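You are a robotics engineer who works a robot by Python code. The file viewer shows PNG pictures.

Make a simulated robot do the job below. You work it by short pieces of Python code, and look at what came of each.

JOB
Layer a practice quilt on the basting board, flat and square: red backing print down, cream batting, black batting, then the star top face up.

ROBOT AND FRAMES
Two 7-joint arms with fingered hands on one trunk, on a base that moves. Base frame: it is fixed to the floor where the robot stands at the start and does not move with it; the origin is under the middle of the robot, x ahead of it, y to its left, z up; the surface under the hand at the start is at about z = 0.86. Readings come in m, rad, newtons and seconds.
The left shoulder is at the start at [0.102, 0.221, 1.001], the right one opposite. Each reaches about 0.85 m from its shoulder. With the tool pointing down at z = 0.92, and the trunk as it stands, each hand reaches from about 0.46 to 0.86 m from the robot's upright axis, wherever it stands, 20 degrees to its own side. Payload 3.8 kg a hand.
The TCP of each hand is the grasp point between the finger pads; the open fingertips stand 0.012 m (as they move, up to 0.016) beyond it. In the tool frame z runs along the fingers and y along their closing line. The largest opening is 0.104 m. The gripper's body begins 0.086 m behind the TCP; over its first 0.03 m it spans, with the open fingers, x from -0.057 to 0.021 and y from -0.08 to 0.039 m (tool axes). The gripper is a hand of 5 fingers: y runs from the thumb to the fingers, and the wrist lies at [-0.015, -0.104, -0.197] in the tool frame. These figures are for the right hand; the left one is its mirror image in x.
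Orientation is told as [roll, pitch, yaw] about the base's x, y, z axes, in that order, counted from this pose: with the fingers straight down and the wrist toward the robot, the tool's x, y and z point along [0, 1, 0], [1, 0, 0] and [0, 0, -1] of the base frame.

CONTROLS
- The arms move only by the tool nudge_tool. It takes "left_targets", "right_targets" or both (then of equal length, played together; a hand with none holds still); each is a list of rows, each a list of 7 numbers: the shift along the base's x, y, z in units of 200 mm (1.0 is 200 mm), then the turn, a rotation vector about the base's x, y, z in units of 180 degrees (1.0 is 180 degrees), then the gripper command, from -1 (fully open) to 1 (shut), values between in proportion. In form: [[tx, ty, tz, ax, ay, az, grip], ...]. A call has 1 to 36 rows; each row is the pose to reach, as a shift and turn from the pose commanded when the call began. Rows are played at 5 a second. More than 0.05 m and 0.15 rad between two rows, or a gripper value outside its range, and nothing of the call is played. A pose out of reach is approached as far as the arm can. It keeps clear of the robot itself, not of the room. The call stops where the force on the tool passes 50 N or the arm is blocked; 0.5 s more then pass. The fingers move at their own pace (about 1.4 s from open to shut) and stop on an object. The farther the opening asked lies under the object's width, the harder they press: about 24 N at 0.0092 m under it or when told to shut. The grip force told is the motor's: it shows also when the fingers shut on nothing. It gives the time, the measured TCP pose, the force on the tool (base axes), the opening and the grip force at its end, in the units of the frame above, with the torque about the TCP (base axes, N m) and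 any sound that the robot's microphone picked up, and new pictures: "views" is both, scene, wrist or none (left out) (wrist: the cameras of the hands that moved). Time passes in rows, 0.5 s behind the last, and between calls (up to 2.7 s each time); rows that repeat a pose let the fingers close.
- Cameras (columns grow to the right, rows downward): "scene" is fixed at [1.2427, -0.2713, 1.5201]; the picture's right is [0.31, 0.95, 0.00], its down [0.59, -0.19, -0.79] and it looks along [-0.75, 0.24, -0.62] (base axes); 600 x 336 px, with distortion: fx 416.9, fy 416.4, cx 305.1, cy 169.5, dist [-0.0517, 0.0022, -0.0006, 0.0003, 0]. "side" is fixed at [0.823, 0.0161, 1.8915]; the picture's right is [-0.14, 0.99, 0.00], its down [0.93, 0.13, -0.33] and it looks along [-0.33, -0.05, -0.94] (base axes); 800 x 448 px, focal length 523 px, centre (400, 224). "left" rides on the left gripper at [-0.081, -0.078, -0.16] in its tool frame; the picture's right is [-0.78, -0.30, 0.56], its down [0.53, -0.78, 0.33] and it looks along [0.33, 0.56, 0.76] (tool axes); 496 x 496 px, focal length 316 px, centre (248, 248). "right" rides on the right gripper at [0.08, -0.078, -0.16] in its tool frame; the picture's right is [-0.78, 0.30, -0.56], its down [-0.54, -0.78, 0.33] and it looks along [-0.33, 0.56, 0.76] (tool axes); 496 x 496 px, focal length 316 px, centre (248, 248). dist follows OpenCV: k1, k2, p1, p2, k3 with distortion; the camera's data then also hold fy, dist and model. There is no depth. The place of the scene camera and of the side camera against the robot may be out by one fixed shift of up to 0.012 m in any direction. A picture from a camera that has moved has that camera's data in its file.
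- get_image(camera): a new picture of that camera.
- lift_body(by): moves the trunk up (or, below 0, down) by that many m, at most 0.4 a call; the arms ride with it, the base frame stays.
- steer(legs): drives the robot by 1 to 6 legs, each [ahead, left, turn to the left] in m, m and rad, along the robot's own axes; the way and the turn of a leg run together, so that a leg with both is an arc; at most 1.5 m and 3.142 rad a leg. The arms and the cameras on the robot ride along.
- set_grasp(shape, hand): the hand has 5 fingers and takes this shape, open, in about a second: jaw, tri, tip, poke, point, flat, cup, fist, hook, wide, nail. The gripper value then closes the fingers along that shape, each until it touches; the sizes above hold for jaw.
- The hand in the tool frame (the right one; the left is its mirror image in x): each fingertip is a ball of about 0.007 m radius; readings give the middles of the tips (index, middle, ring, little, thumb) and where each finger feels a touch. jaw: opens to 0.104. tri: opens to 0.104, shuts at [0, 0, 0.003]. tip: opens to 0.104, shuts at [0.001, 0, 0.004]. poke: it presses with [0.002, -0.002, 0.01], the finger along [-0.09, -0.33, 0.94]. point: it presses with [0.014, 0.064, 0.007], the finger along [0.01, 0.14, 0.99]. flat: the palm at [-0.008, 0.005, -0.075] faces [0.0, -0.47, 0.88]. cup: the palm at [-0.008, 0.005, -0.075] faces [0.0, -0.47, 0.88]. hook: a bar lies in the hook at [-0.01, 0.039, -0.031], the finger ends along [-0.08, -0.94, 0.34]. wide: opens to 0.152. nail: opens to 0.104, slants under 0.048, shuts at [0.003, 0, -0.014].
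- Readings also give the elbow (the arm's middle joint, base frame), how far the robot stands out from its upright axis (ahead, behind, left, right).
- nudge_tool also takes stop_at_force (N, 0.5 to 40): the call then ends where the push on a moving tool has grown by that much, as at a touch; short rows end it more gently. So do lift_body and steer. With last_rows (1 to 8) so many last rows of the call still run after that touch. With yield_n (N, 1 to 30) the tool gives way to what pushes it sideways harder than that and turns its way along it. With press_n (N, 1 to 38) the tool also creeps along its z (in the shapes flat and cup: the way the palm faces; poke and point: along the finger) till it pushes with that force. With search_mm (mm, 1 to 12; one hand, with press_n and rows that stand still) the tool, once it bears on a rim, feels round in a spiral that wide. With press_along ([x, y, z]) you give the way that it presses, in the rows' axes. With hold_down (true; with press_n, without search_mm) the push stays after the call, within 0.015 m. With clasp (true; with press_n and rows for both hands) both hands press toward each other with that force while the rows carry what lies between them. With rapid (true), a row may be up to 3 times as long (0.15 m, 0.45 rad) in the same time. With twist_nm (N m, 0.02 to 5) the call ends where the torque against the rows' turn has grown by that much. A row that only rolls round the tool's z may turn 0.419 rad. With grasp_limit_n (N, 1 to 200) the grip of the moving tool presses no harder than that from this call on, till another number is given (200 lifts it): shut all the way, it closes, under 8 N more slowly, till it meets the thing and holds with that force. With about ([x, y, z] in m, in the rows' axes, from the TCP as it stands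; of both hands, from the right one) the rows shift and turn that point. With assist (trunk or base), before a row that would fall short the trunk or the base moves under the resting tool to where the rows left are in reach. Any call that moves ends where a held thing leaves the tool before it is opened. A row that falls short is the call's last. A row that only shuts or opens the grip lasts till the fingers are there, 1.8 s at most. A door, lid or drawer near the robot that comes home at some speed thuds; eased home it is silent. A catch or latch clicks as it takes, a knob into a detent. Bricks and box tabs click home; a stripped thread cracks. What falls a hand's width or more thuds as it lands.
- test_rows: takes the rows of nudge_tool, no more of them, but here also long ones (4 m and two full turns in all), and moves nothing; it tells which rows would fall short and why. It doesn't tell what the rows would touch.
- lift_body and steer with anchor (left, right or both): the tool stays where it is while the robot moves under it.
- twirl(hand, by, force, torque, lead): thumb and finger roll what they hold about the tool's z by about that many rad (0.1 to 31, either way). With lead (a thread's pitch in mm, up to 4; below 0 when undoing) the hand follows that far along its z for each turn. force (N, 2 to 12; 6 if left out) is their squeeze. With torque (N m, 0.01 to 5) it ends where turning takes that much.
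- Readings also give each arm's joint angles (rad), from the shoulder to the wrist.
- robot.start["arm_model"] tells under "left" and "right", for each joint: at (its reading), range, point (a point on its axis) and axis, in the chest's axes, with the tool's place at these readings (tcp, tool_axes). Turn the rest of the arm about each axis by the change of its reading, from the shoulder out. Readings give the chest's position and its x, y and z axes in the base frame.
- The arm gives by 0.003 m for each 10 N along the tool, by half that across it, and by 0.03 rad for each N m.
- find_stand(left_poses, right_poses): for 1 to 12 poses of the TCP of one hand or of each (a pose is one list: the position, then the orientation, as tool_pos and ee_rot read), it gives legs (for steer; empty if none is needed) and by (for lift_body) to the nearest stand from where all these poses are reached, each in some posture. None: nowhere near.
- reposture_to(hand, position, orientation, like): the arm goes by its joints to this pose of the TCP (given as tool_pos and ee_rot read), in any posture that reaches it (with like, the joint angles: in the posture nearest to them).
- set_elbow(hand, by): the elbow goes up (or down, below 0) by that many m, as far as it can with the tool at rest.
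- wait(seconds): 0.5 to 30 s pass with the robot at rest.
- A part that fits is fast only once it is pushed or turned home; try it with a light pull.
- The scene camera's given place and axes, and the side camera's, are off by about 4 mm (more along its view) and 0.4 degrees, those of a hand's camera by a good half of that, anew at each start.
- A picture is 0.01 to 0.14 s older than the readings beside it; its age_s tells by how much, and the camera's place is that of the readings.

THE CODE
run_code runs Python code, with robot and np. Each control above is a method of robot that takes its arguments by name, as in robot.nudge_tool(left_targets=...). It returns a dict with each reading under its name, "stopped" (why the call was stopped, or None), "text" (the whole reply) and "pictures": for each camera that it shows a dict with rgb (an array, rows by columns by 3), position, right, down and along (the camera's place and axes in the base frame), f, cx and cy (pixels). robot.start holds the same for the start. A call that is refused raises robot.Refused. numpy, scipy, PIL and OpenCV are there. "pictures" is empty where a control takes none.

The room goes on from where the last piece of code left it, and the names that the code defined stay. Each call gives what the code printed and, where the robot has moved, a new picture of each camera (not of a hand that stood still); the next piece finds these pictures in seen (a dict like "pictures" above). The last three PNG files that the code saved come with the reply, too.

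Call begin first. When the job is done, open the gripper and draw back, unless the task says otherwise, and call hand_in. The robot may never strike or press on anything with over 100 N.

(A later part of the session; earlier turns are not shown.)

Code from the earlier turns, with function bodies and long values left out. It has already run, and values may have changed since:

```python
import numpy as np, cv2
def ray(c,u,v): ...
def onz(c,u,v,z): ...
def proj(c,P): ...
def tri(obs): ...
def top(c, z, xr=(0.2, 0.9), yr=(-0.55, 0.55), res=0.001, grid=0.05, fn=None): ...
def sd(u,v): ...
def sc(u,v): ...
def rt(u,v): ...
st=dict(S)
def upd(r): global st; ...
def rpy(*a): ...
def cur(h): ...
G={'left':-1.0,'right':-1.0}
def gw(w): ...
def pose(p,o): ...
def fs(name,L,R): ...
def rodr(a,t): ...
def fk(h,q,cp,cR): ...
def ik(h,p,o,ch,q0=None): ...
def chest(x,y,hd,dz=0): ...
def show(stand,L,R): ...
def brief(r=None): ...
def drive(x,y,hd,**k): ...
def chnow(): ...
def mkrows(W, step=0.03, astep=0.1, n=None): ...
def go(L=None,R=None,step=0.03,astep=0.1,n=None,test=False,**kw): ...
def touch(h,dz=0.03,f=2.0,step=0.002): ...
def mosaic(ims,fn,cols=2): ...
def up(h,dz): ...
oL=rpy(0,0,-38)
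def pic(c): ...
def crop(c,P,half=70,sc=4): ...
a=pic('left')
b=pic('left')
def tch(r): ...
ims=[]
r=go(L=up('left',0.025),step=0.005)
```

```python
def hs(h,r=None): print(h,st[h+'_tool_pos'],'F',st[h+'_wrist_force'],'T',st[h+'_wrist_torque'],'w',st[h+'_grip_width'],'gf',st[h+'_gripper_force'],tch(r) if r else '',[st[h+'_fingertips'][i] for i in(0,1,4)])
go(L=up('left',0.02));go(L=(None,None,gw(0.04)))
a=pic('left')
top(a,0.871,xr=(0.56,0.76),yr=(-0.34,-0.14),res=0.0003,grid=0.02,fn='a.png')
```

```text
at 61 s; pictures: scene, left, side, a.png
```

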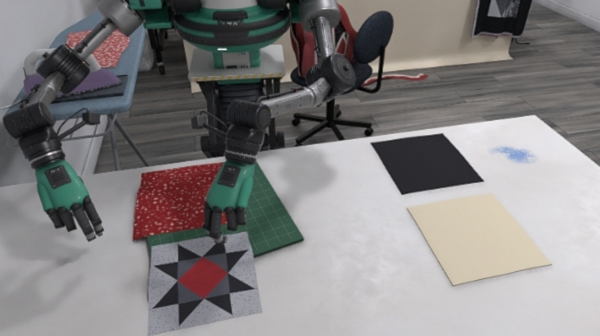

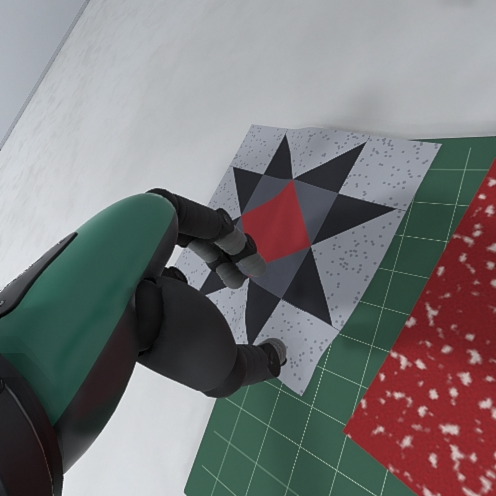

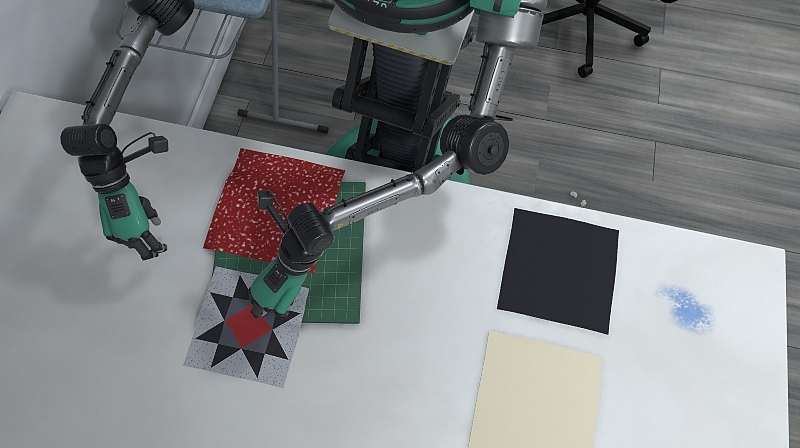

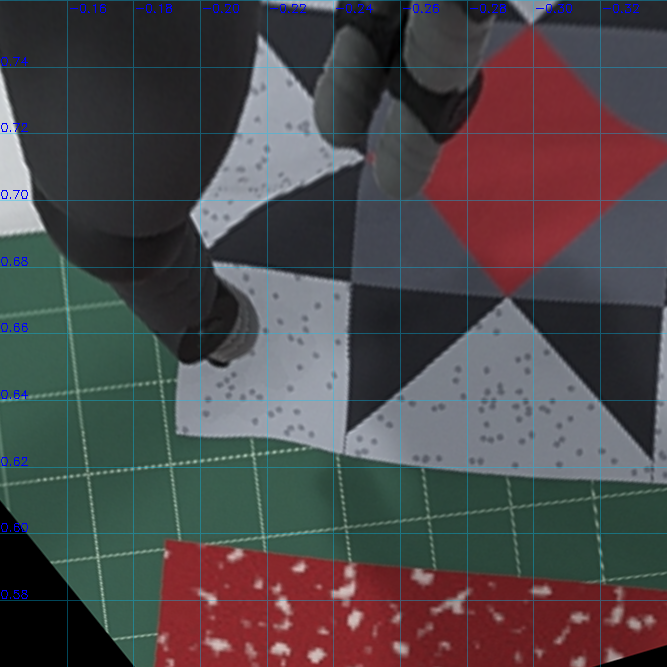

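```python
go(L=((0.654,-0.229,0.888),oL),step=0.01)
r=go(L=(None,None,None),n=8,press_n=10);hs('left',r)
ims=[crop(pic('left'),cur('left')[0])]
def still(h,gs,**kw):
    a={x+'_targets':[[0,0,0,0,0,0,float(g)] for g in gs] for x in ([h] if isinstance(h,str) else h)}
    r=upd(robot.nudge_tool(**a,**kw))
    for x in ([h] if isinstance(h,str) else h): G[x]=float(gs[-1])
    if r['stopped']: print('STOPPED:',r['stopped'])
    return r
r=still('left',[G['left']]*2+[1]*6,press_n=10);hs('left',r)
ims.append(crop(pic('left'),cur('left')[0]))
r=go(L=up('left',0.025),step=0.005);hs('left',r)
ims.append(crop(pic('left'),cur('left')[0]))
mosaic(ims,'a.png',3)
```

```text
left [0.6526, -0.229, 0.8817] F [0.3, 0.9, 10.2] T [0.03, -0.04, 0.02] w 0.0406 gf 0.2 ['left_touch: [-, -, -, -, [-0.0036, -0.0324, 0.0122]]'] [[-0.009, 0.0277, 0.004], [0.0084, 0.0277, 0.0048], [0.0002, -0.0277, 0.003]]
left [0.6528, -0.2295, 0.882] F [-0.1, 0.7, 8.6] T [0.05, 0.06, 0.01] w 0.0 gf 0.0 ['left_touch: [-, -, -, -, [-0.0036, -0.0153, 0.0135]]'] [[-0.0085, 0.0032, 0.004], [0.0082, 0.0036, 0.0046], [0.0007, -0.0113, 0.002]]
left [0.6531, -0.2285, 0.9022] F [0.2, 0.7, 1.4] T [-0.04, 0.0, -0.02] w 0.0 gf 24.2 [] [[-0.009, -0.0021, 0.0027], [0.008, 0.001, 0.0042], [0.0004, -0.0088, 0.0038]]
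at 67 s; pictures: scene, left, side, a.png
```

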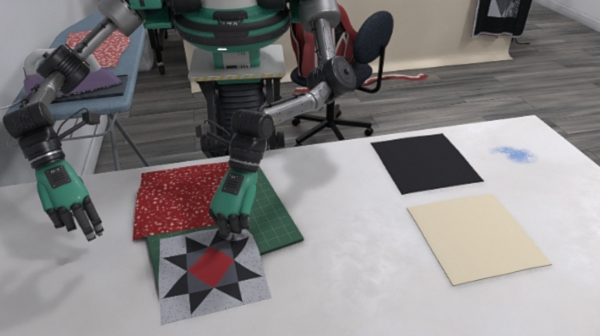

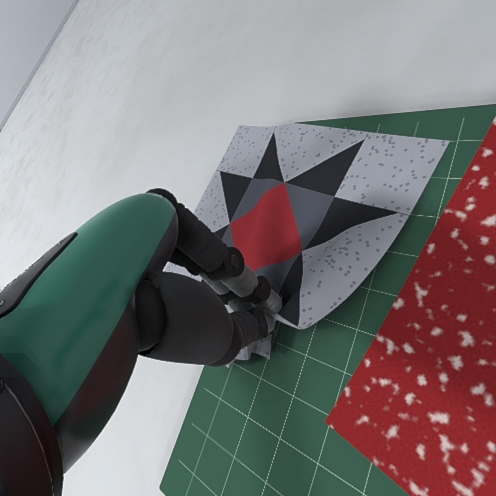

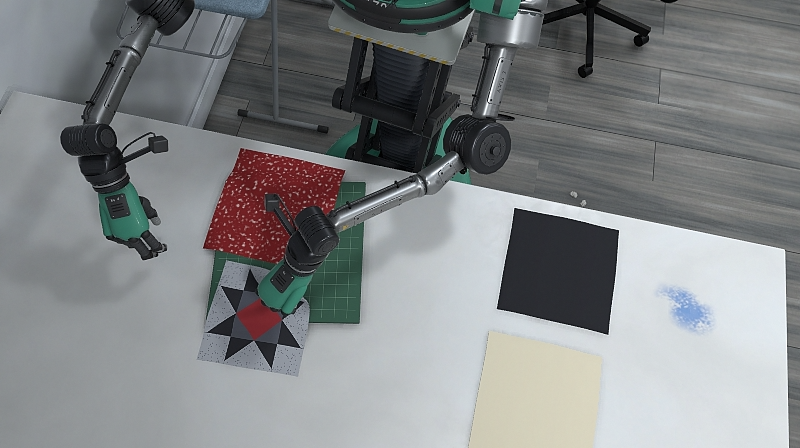

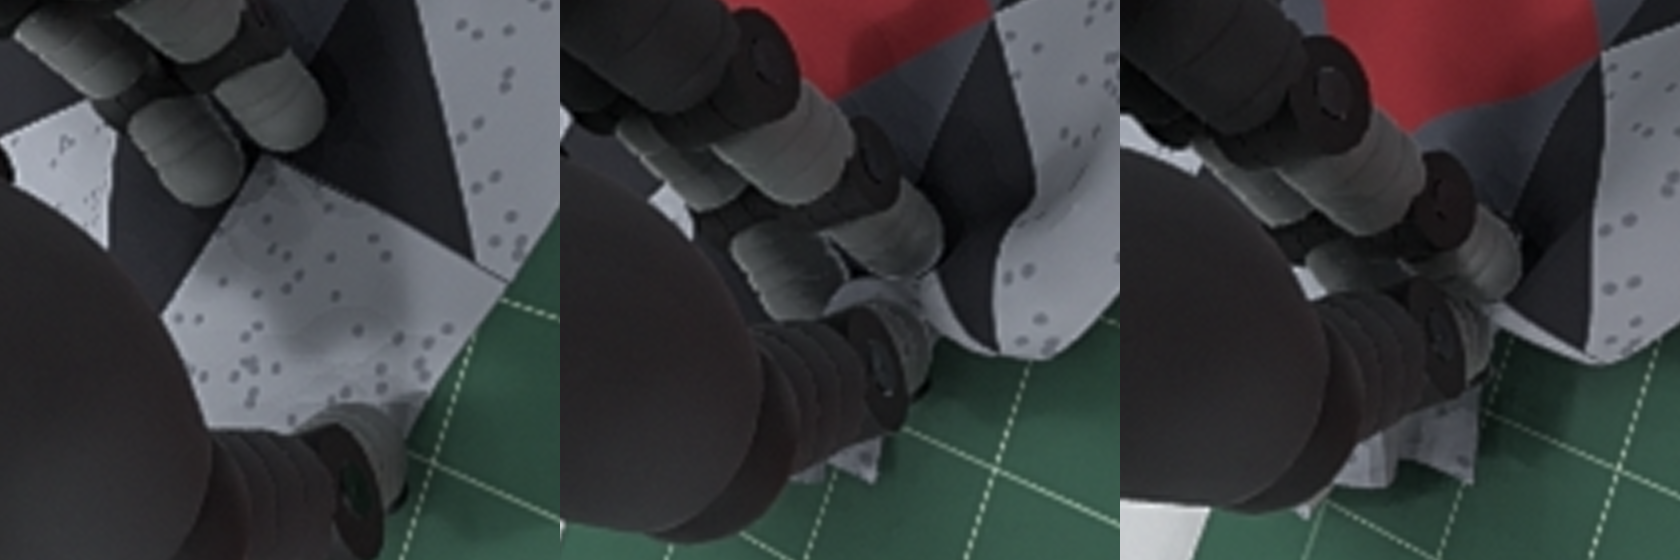

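```python
r=go(L=((0.645,-0.195,0.895),oL),step=0.01);hs('left',r)
ims=[crop(pic('left'),cur('left')[0],100,2.8)]
r=go(L=(None,None,gw(0.03)),n=3);hs('left',r)
ims.append(crop(pic('left'),cur('left')[0],100,2.8))
r=go(L=up('left',0.04),step=0.01);hs('left',r)
ims.append(crop(pic('left'),cur('left')[0]-[0,0,0.04],100,2.8))
mosaic(ims,'a.png',3)
```

```text
left [0.6446, -0.1958, 0.8945] F [0.4, -0.8, -1.0] T [0.0, -0.01, -0.02] w 0.0 gf 23.9 [] [[-0.009, -0.0021, 0.0027], [0.008, 0.001, 0.0042], [0.0004, -0.0088, 0.0038]]
left [0.6448, -0.1959, 0.8943] F [0.1, -0.6, 0.8] T [-0.01, -0.01, 0.0] w 0.0262 gf 0.0 [] [[-0.0088, 0.0214, 0.0035], [0.0088, 0.0226, 0.0039], [0.0003, -0.0231, 0.003]]
left [0.6445, -0.1953, 0.9355] F [0.4, 0.3, 0.4] T [0.01, -0.01, -0.03] w 0.0262 gf 0.1 [] [[-0.0088, 0.0214, 0.0035], [0.0088, 0.0226, 0.0039], [0.0003, -0.0231, 0.003]]
at 72 s; pictures: scene, left, side, a.png
```

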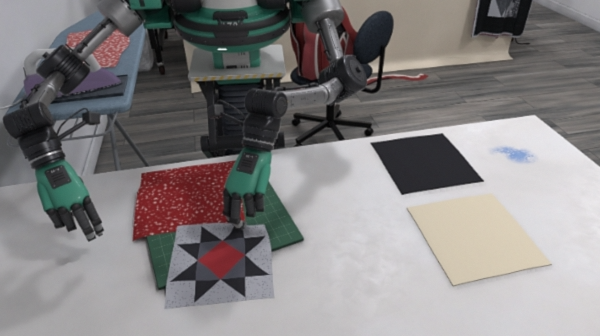

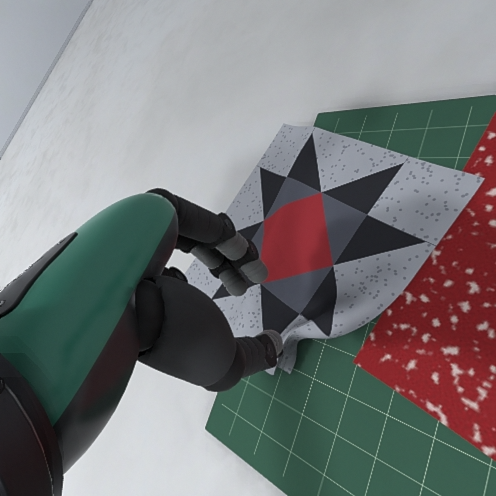

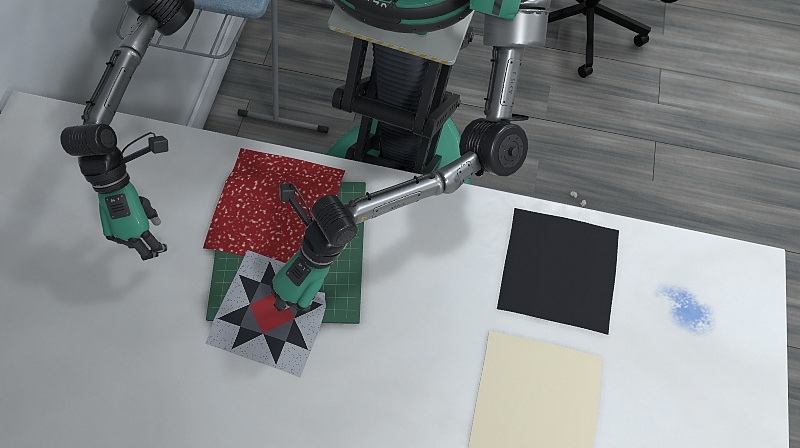

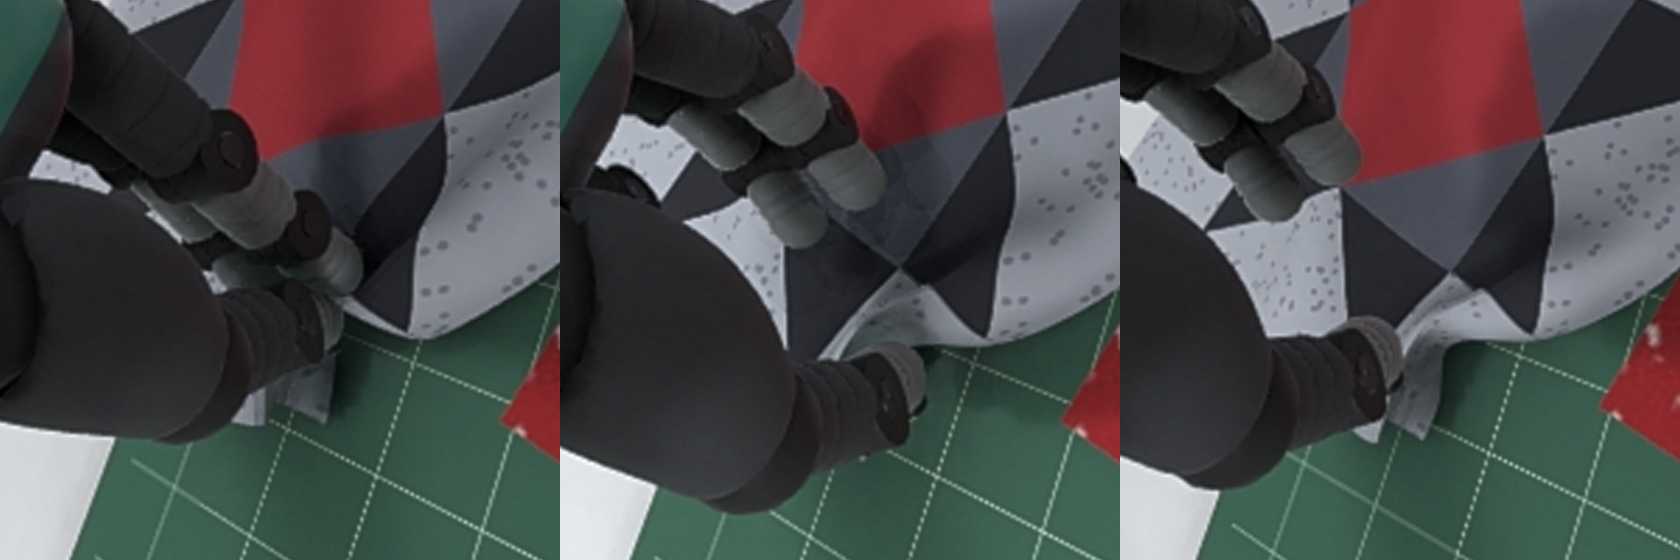

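```python
go(L=((0.60,-0.08,0.94),rpy(0,0,-38)),R=((0.60,-0.42,0.96),rpy(0,0,50)))
A={c:pic(c) for c in('left','right','side','scene')}
X=[0.645,-0.195,0.875]
mosaic([crop(A['left'],X,70,4),crop(A['right'],X,70,4),crop(A['side'],X,35,8),crop(A['scene'],X,35,8)],'a.png')
```

```text
at 74 s; pictures: scene, right, left, side, a.png
```

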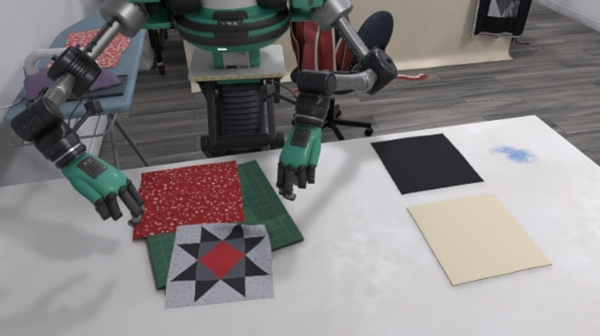

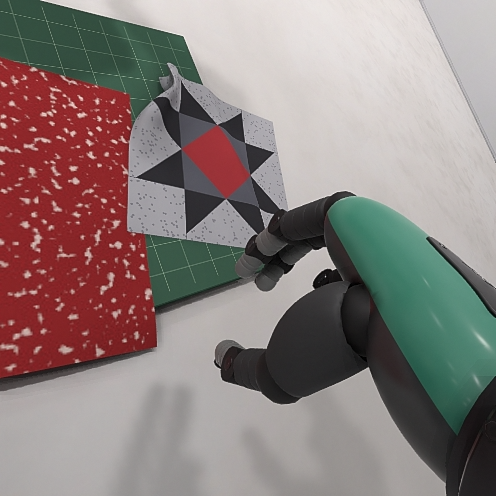

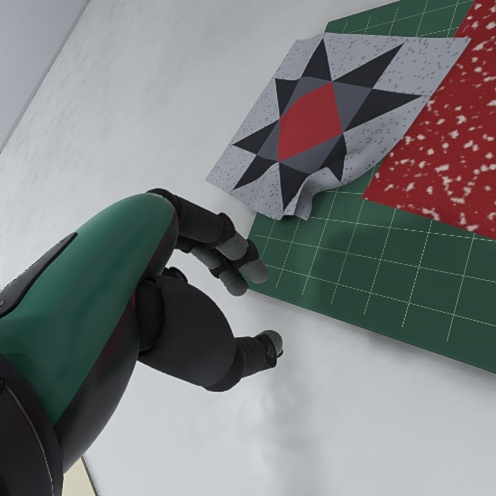

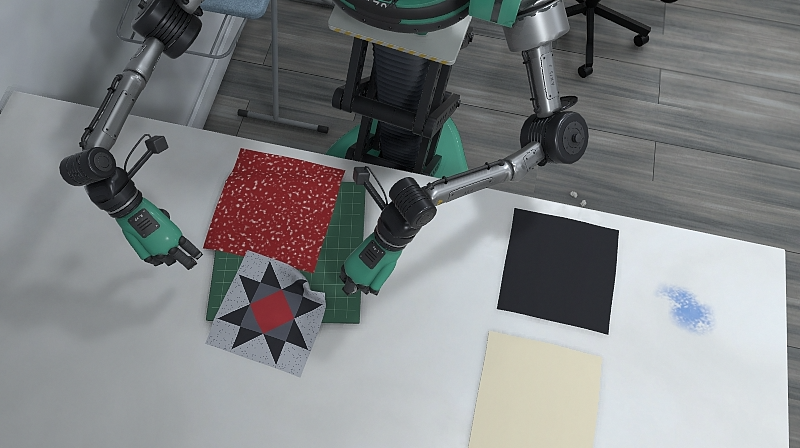

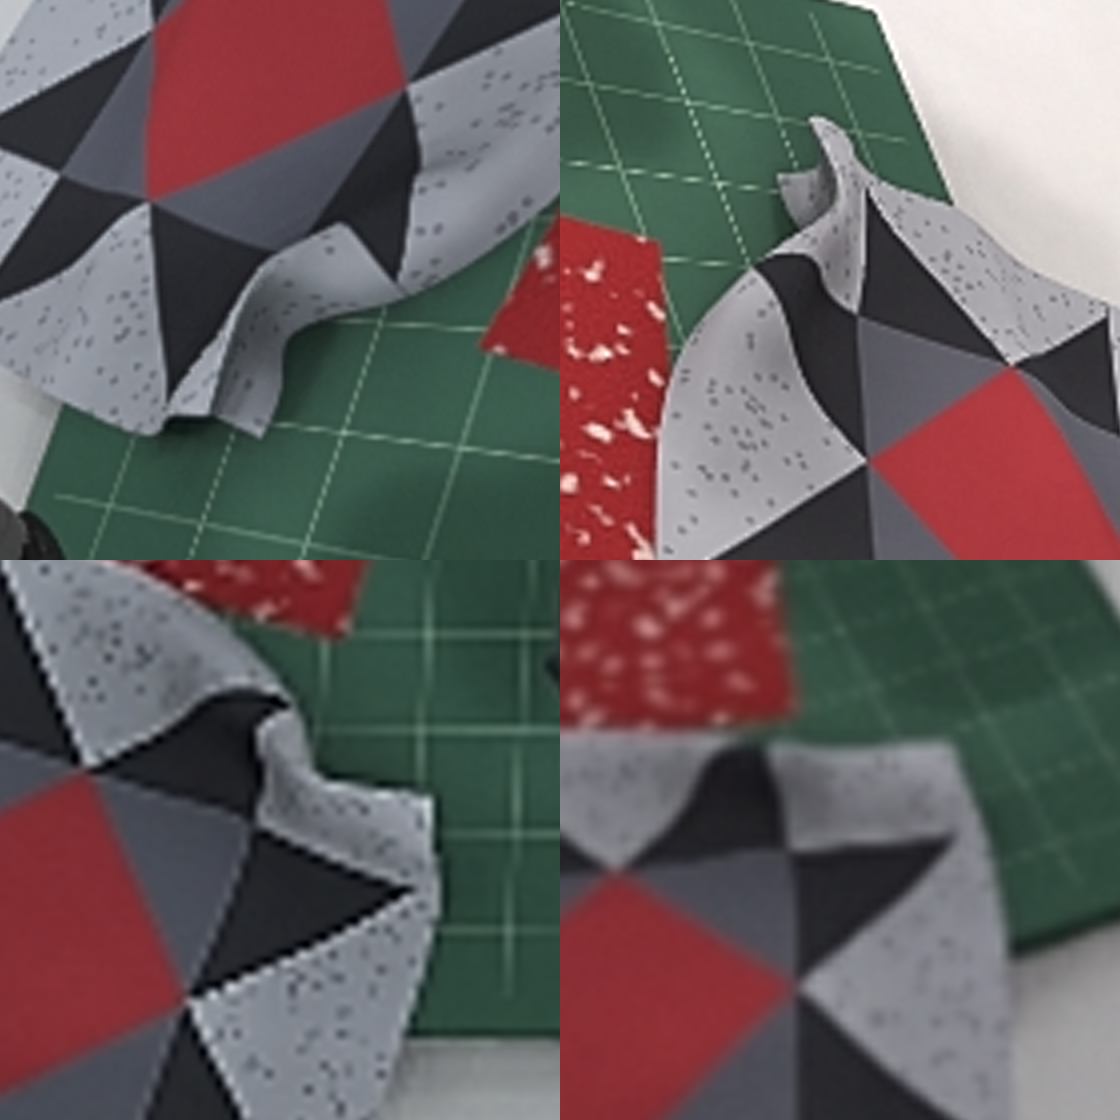

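```python
def uncrop(c,P,half,sc,x,y):
    u,v=proj(c,np.array(P,float));return (c,u-half+(x+0.5)/sc,v-half+(y+0.5)/sc)
for n,l,r_ in[('corner',(262,438),(219,175)),('ridge_left',(215,415),(252,117)),('blacktip',(170,402),(307,188)),('tip2',(397,283),(192,267)),('inner',(275,250),(299,315)),('red',(150,201),(452,366))]:
    print(n,tri([uncrop(A['left'],X,70,4,*l),uncrop(A['right'],X,70,4,*r_)]))
mosaic([top(A[c],0.871,xr=(0.54,0.82),yr=(-0.40,-0.12),res=0.0005,grid=0.02) for c in('left','side')],'a.png')
```

```text
corner (array([ 0.63613011, -0.1609219 ,  0.8708211 ]), [0.0014, 0.0014])
ridge_left (array([ 0.63852403, -0.15821798,  0.88831264]), [0.0022, 0.0022])
blacktip (array([ 0.65969716, -0.16217519,  0.8747975 ]), [0.0014, 0.0014])
tip2 (array([ 0.61883106, -0.19843155,  0.87622022]), [0.0013, 0.0013])
inner (array([ 0.65045122, -0.20267995,  0.8724275 ]), [0.0007, 0.0007])
red (array([ 0.69421736, -0.21113725,  0.87154864]), [0.0013, 0.0013])
at 74 s; pictures: a.png
```

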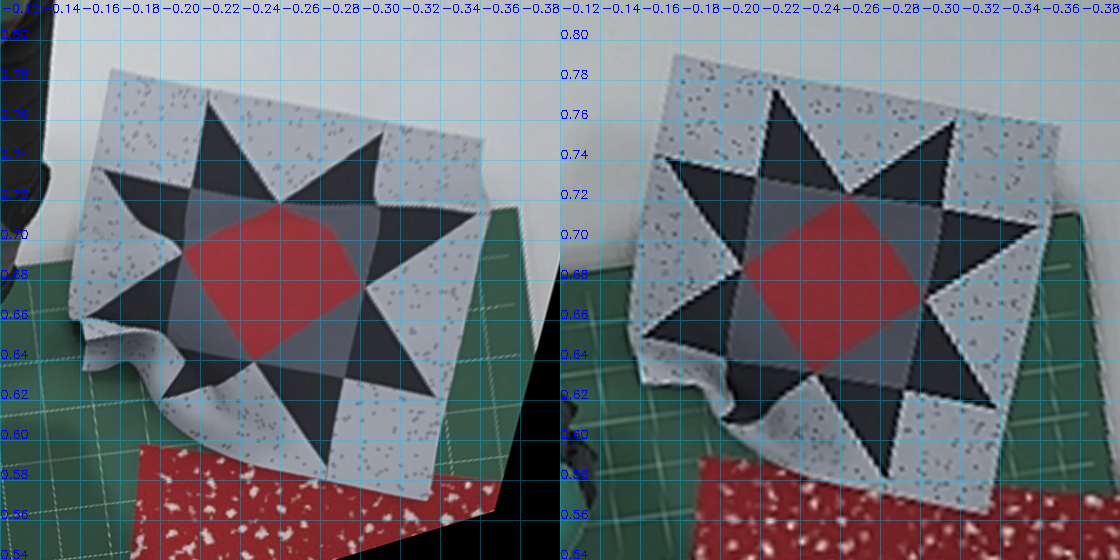

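```python
oL=rpy(0,0,-25)
go(L=((0.651,-0.177,0.93),oL,gw(0.018)),R=((0.60,-0.42,0.96),rpy(0,0,50)))
go(L=((0.651,-0.177,0.887),oL),step=0.008)
ims=[crop(pic('left'),X,70,4)]
r=still('left',[G['left']]*6,press_n=6);hs('left',r)
ims.append(crop(pic('left'),X,70,4))
p,o=cur('left');d=o.apply([1,0,0])
r=go(L=(p-d*0.022,o,gw(0.062)),n=8,press_n=6);hs('left',r)
ims.append(crop(pic('left'),X,70,4))
go(L=up('left',0.04),step=0.01)
ims.append(crop(pic('left'),X,70,4))
mosaic(ims,'a.png')
```

```text
left [0.6489, -0.1784, 0.8822] F [0.6, 0.7, 8.0] T [0.0, 0.0, -0.02] w 0.0177 gf 0.0 ['left_touch: [-, -, -, -, [-0.0026, -0.0201, 0.0125]]'] [[-0.0085, 0.0157, 0.0048], [0.009, 0.016, 0.0044], [0.0004, -0.0173, 0.0029]]
left [0.6293, -0.1705, 0.8822] F [-1.1, 0.1, 6.1] T [0.04, 0.1, 0.0] w 0.0688 gf 0.1 ['left_touch: [-, -, -, -, [-0.0038, -0.0466, 0.0107]]'] [[-0.0081, 0.0392, 0.0045], [0.0084, 0.0432, 0.0044], [0.0002, -0.0413, 0.0029]]
at 82 s; pictures: scene, left, side, a.png
```

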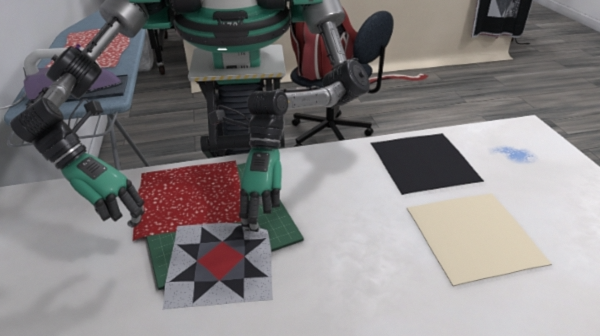

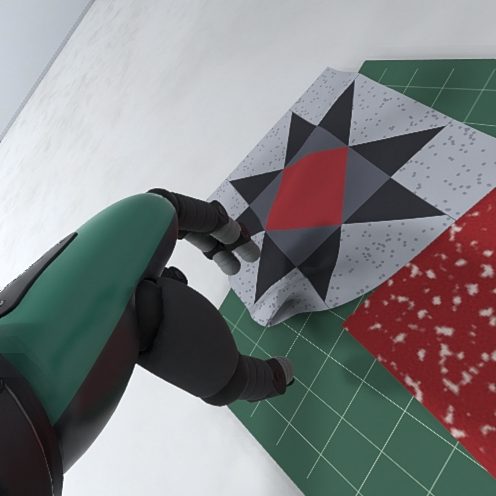

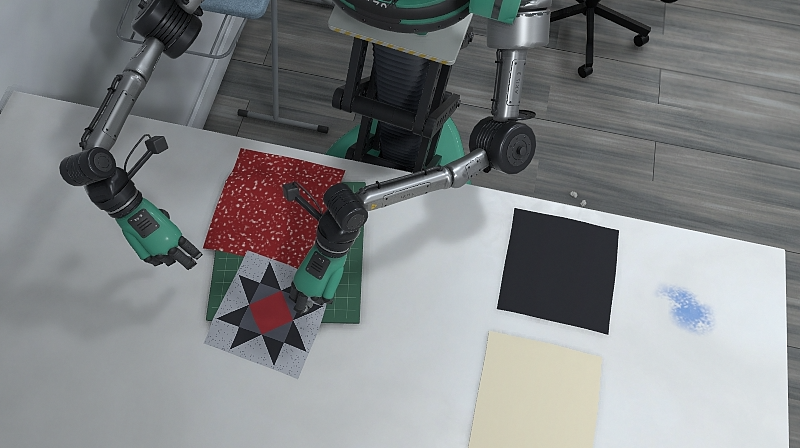

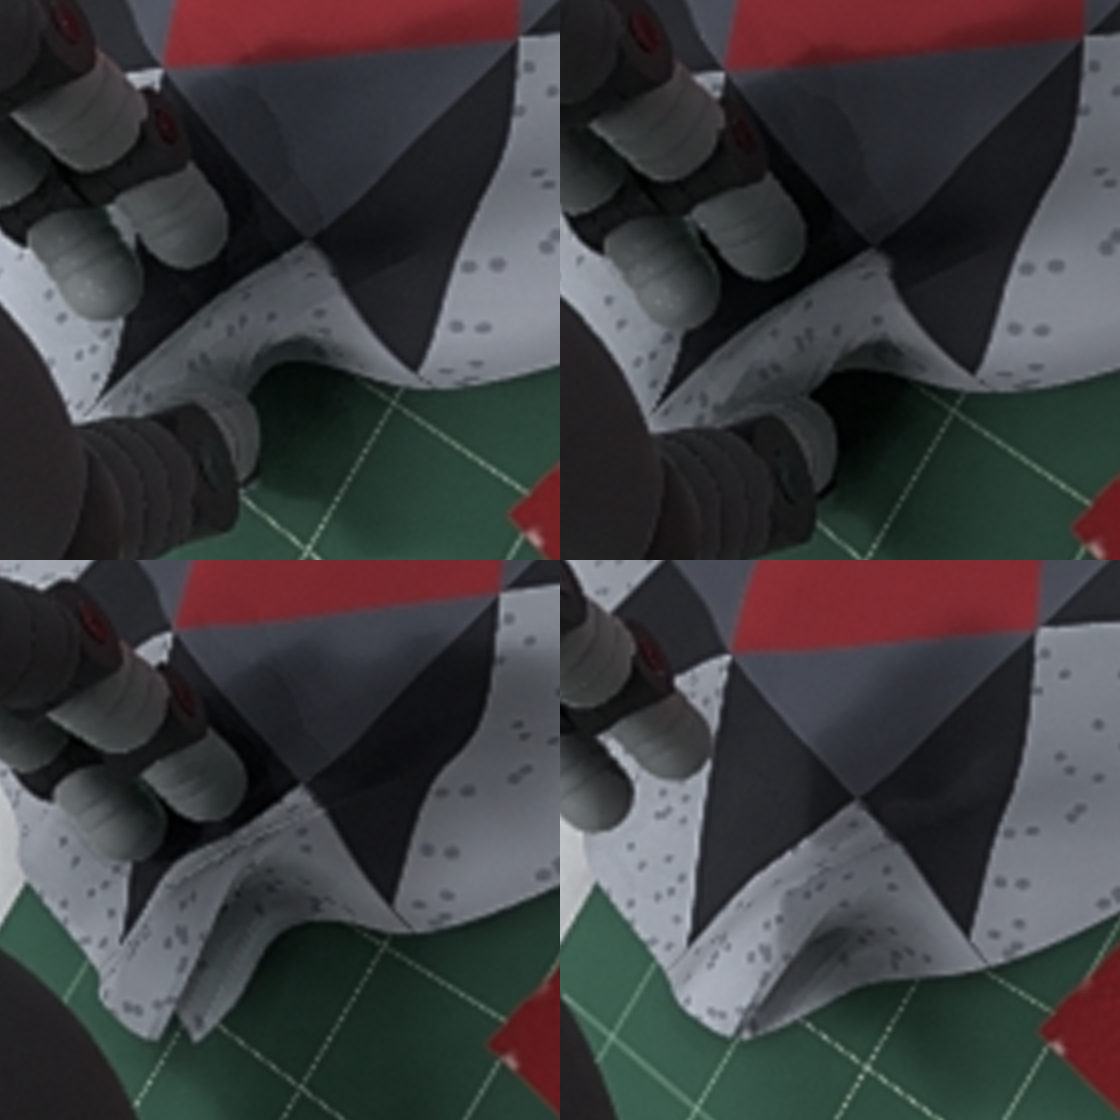

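```python
oR=rpy(15,0,35);oL=rpy(0,0,-35)
go(L=((0.668,-0.20,0.925),oL,1.0),R=((0.625,-0.315,0.925),oR,1.0))
go(L=((0.668,-0.20,0.889),oL),R=((0.625,-0.315,0.888),oR),step=0.01)
r=still('right',[1]*6,press_n=5,hold_down=True,press_along=[0,0,-1]);hs('right',r)
r=still('left',[1]*6,press_n=1.5);hs('left',r)
ims=[crop(pic('left'),X,70,4)]
p,o=cur('left')
for k in(1,2,3):
    q=np.array([0.668,-0.20])+np.array([-0.072,0.060])*k/3
    r=go(L=((q[0],q[1],cur('left')[0][2]),o),step=0.005,press_n=1.5);hs('left',r)
    ims.append(crop(pic('left'),X,70,4))
mosaic(ims,'a.png')
```

```text
right [0.6283, -0.3132, 0.8834] F [0.0, 2.7, 4.9] T [0.0, 0.0, 0.01] w 0.0 gf 24.0 [] [[0.0094, 0.0001, 0.0033], [-0.0093, -0.0002, 0.0017], [0.0003, -0.0024, 0.002]]
left [0.6646, -0.1993, 0.8829] F [0.1, -0.3, 0.2] T [-0.03, -0.01, 0.03] w 0.0 gf 24.2 [] [[-0.0099, 0.002, 0.0044], [0.0082, 0.0008, 0.0022], [-0.0013, 0.0004, 0.0012]]
left [0.644, -0.181, 0.8822] F [0.2, -1.2, 2.9] T [-0.03, 0.02, 0.01] w 0.0 gf 24.1 [] [[-0.0107, 0.0004, 0.0039], [0.0089, -0.0005, 0.003], [-0.0013, 0.0004, 0.0012]]
left [0.6212, -0.1587, 0.8819] F [0.9, -1.9, 2.5] T [-0.03, 0.03, 0.02] w 0.0 gf 24.0 [] [[-0.0102, 0.0016, 0.0037], [0.0089, -0.0005, 0.003], [-0.0013, 0.0004, 0.0012]]
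left [0.5965, -0.1403, 0.8821] F [1.1, 0.0, 2.2] T [-0.03, -0.01, 0.01] w 0.0 gf 24.1 [] [[-0.0102, 0.0016, 0.0037], [0.0089, -0.0005, 0.003], [-0.0013, 0.0004, 0.0012]]
at 93 s; pictures: scene, right, left, side, a.png
```

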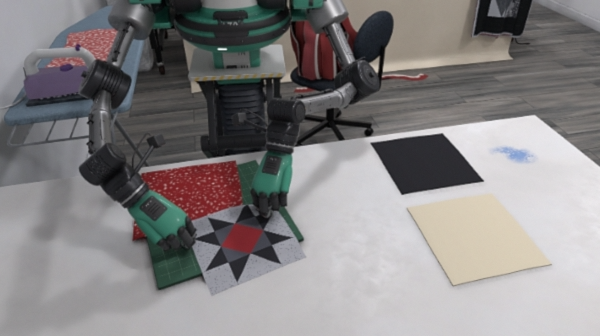

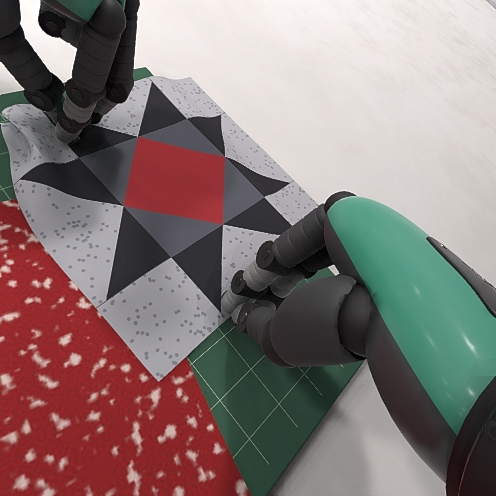

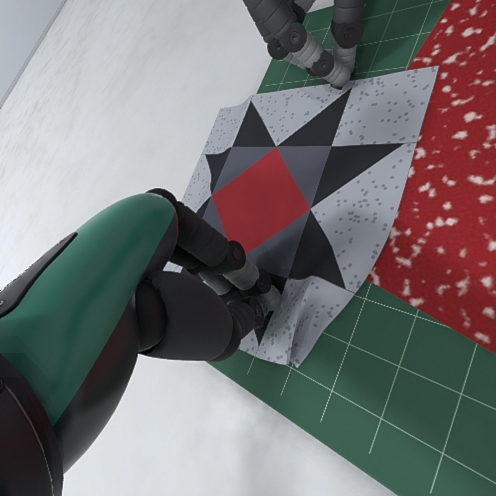

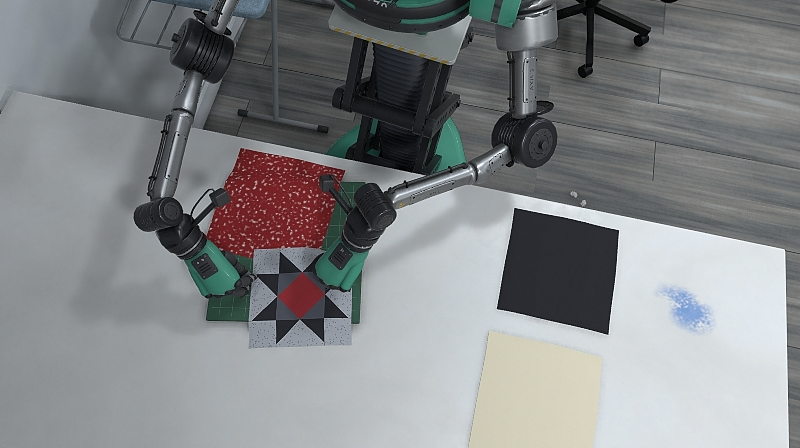

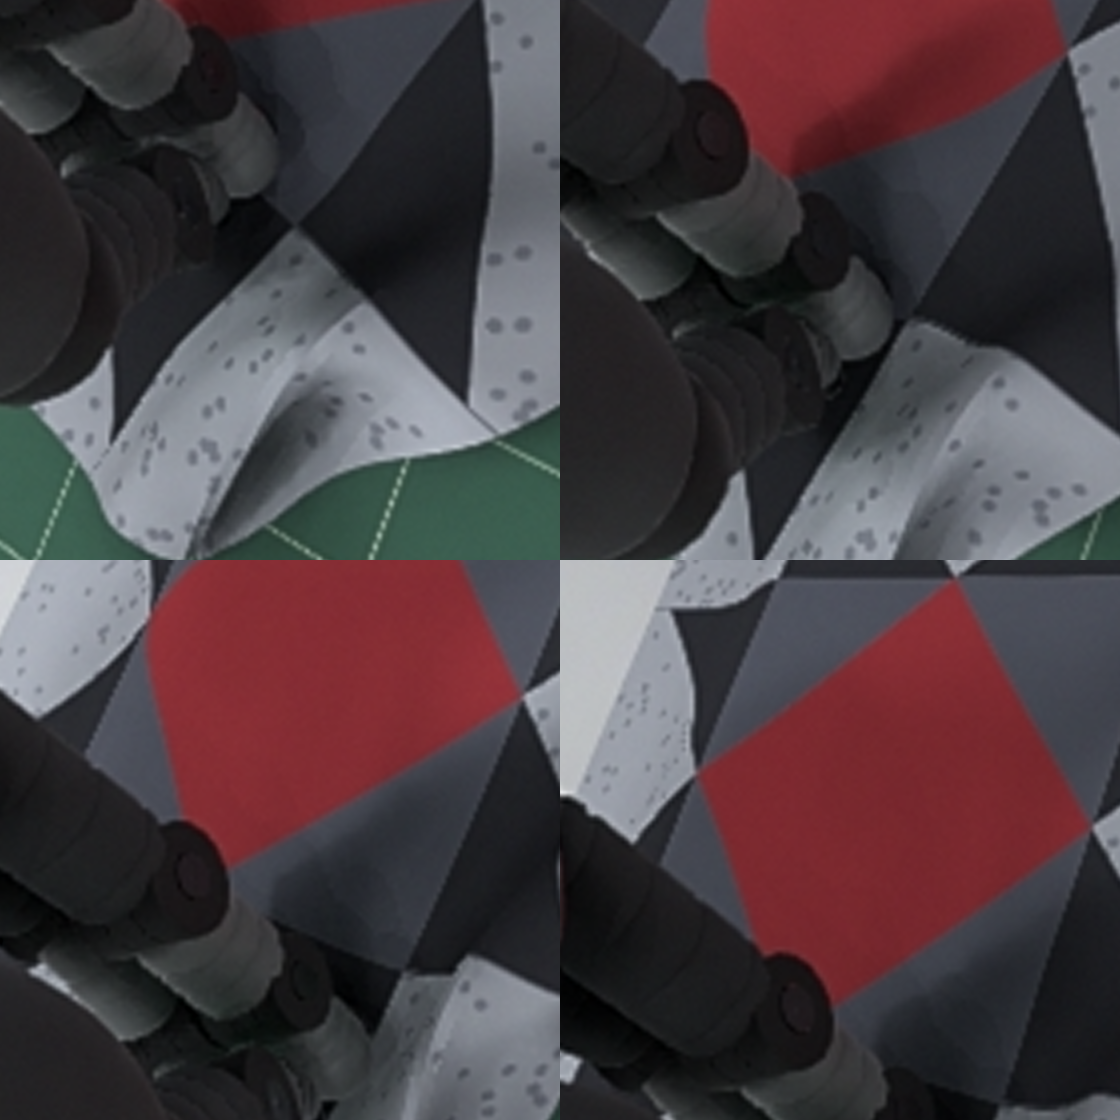

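```python
go(R=up('right',0.05),step=0.01)
p,o=cur('left')
r=go(L=((0.603,-0.105,p[2]),o),step=0.005,press_n=1.5);hs('left',r)
go(L=up('left',0.05),step=0.01)
go(L=((0.57,-0.01,0.94),rpy(0,0,-38)))
A={c:pic(c) for c in('left','right','side','scene')}
X=[0.59,-0.09,0.875]
mosaic([crop(A['left'],X,70,4),crop(A['right'],X,70,4),crop(A['side'],X,35,8),crop(A['scene'],X,35,8)],'a.png')
```

```text
left [0.6029, -0.1048, 0.8822] F [0.2, 0.0, 0.8] T [0.01, -0.02, 0.02] w 0.0 gf 23.9 [] [[-0.0105, 0.0009, 0.0035], [0.0089, -0.0005, 0.003], [-0.0013, 0.0004, 0.0012]]
at 102 s; pictures: scene, right, left, side, a.png
```

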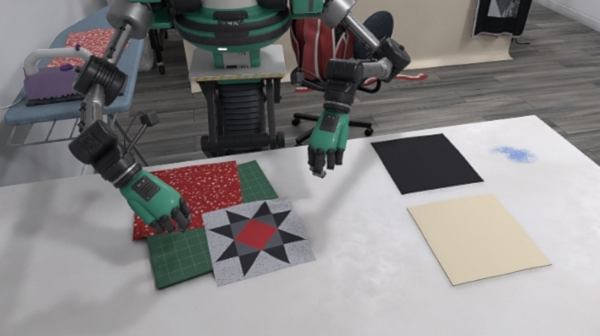

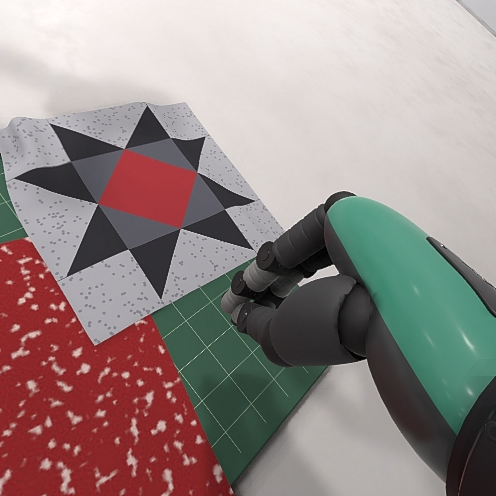

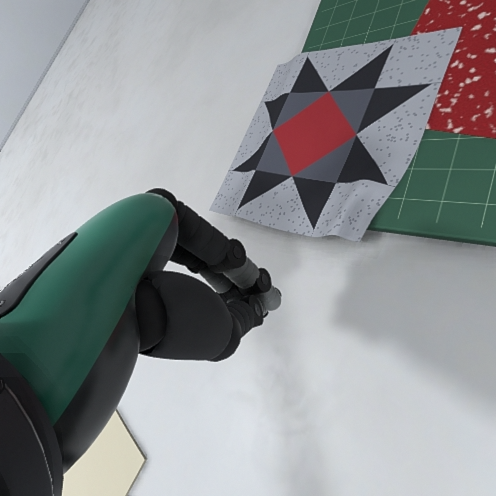

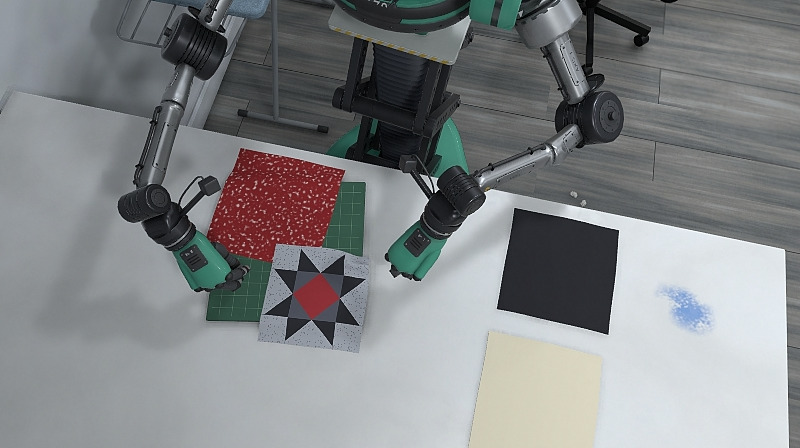

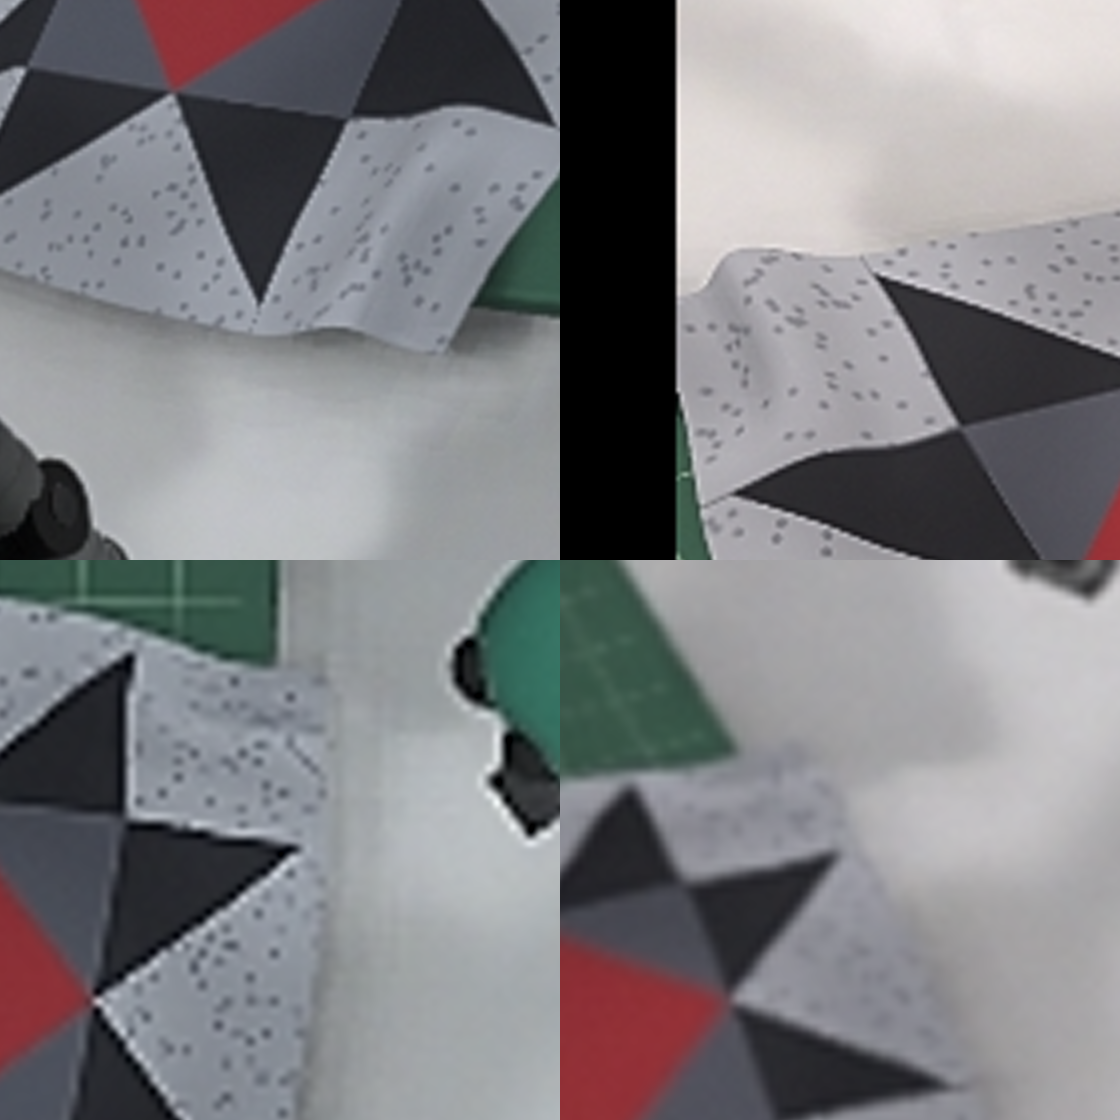

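```python
top(A['side'],0.868,xr=(0.5,0.84),yr=(-0.32,0.2),res=0.0005,grid=0.02,fn='a.png')
oL=rpy(0,0,-25)
go(L=((0.722,-0.108,0.92),oL),R=((0.55,-0.42,1.0),rpy(0,0,25)))
go(L=((0.722,-0.108,0.879),oL),step=0.01)
r=still('left',[1]*7,press_n=2.5);hs('left',r)
p,o=cur('left')
r=go(L=((0.735,-0.05,p[2]),o),step=0.008,press_n=2.5);hs('left',r)
go(L=up('left',0.04),step=0.01)
go(L=((0.62,0.06,0.98),oL))
top(pic('side'),0.864,xr=(0.5,0.84),yr=(-0.32,0.2),res=0.0005,grid=0.02,fn='b.png')
```

```text
left [0.7217, -0.1074, 0.8716] F [0.2, -0.1, -0.5] T [0.0, -0.01, 0.0] w 0.0 gf 24.0 [] [[-0.0095, 0.0016, 0.0026], [0.0083, -0.0004, 0.0027], [-0.0014, 0.0006, 0.0]]
left [0.7343, -0.0511, 0.8722] F [-0.2, -0.2, 3.4] T [-0.01, 0.0, 0.0] w 0.0 gf 24.2 [] [[-0.0098, -0.0002, 0.0031], [0.01, -0.0013, 0.0028], [-0.0003, 0.0012, 0.0007]]
at 112 s; pictures: scene, right, left, side, a.png, b.png
```

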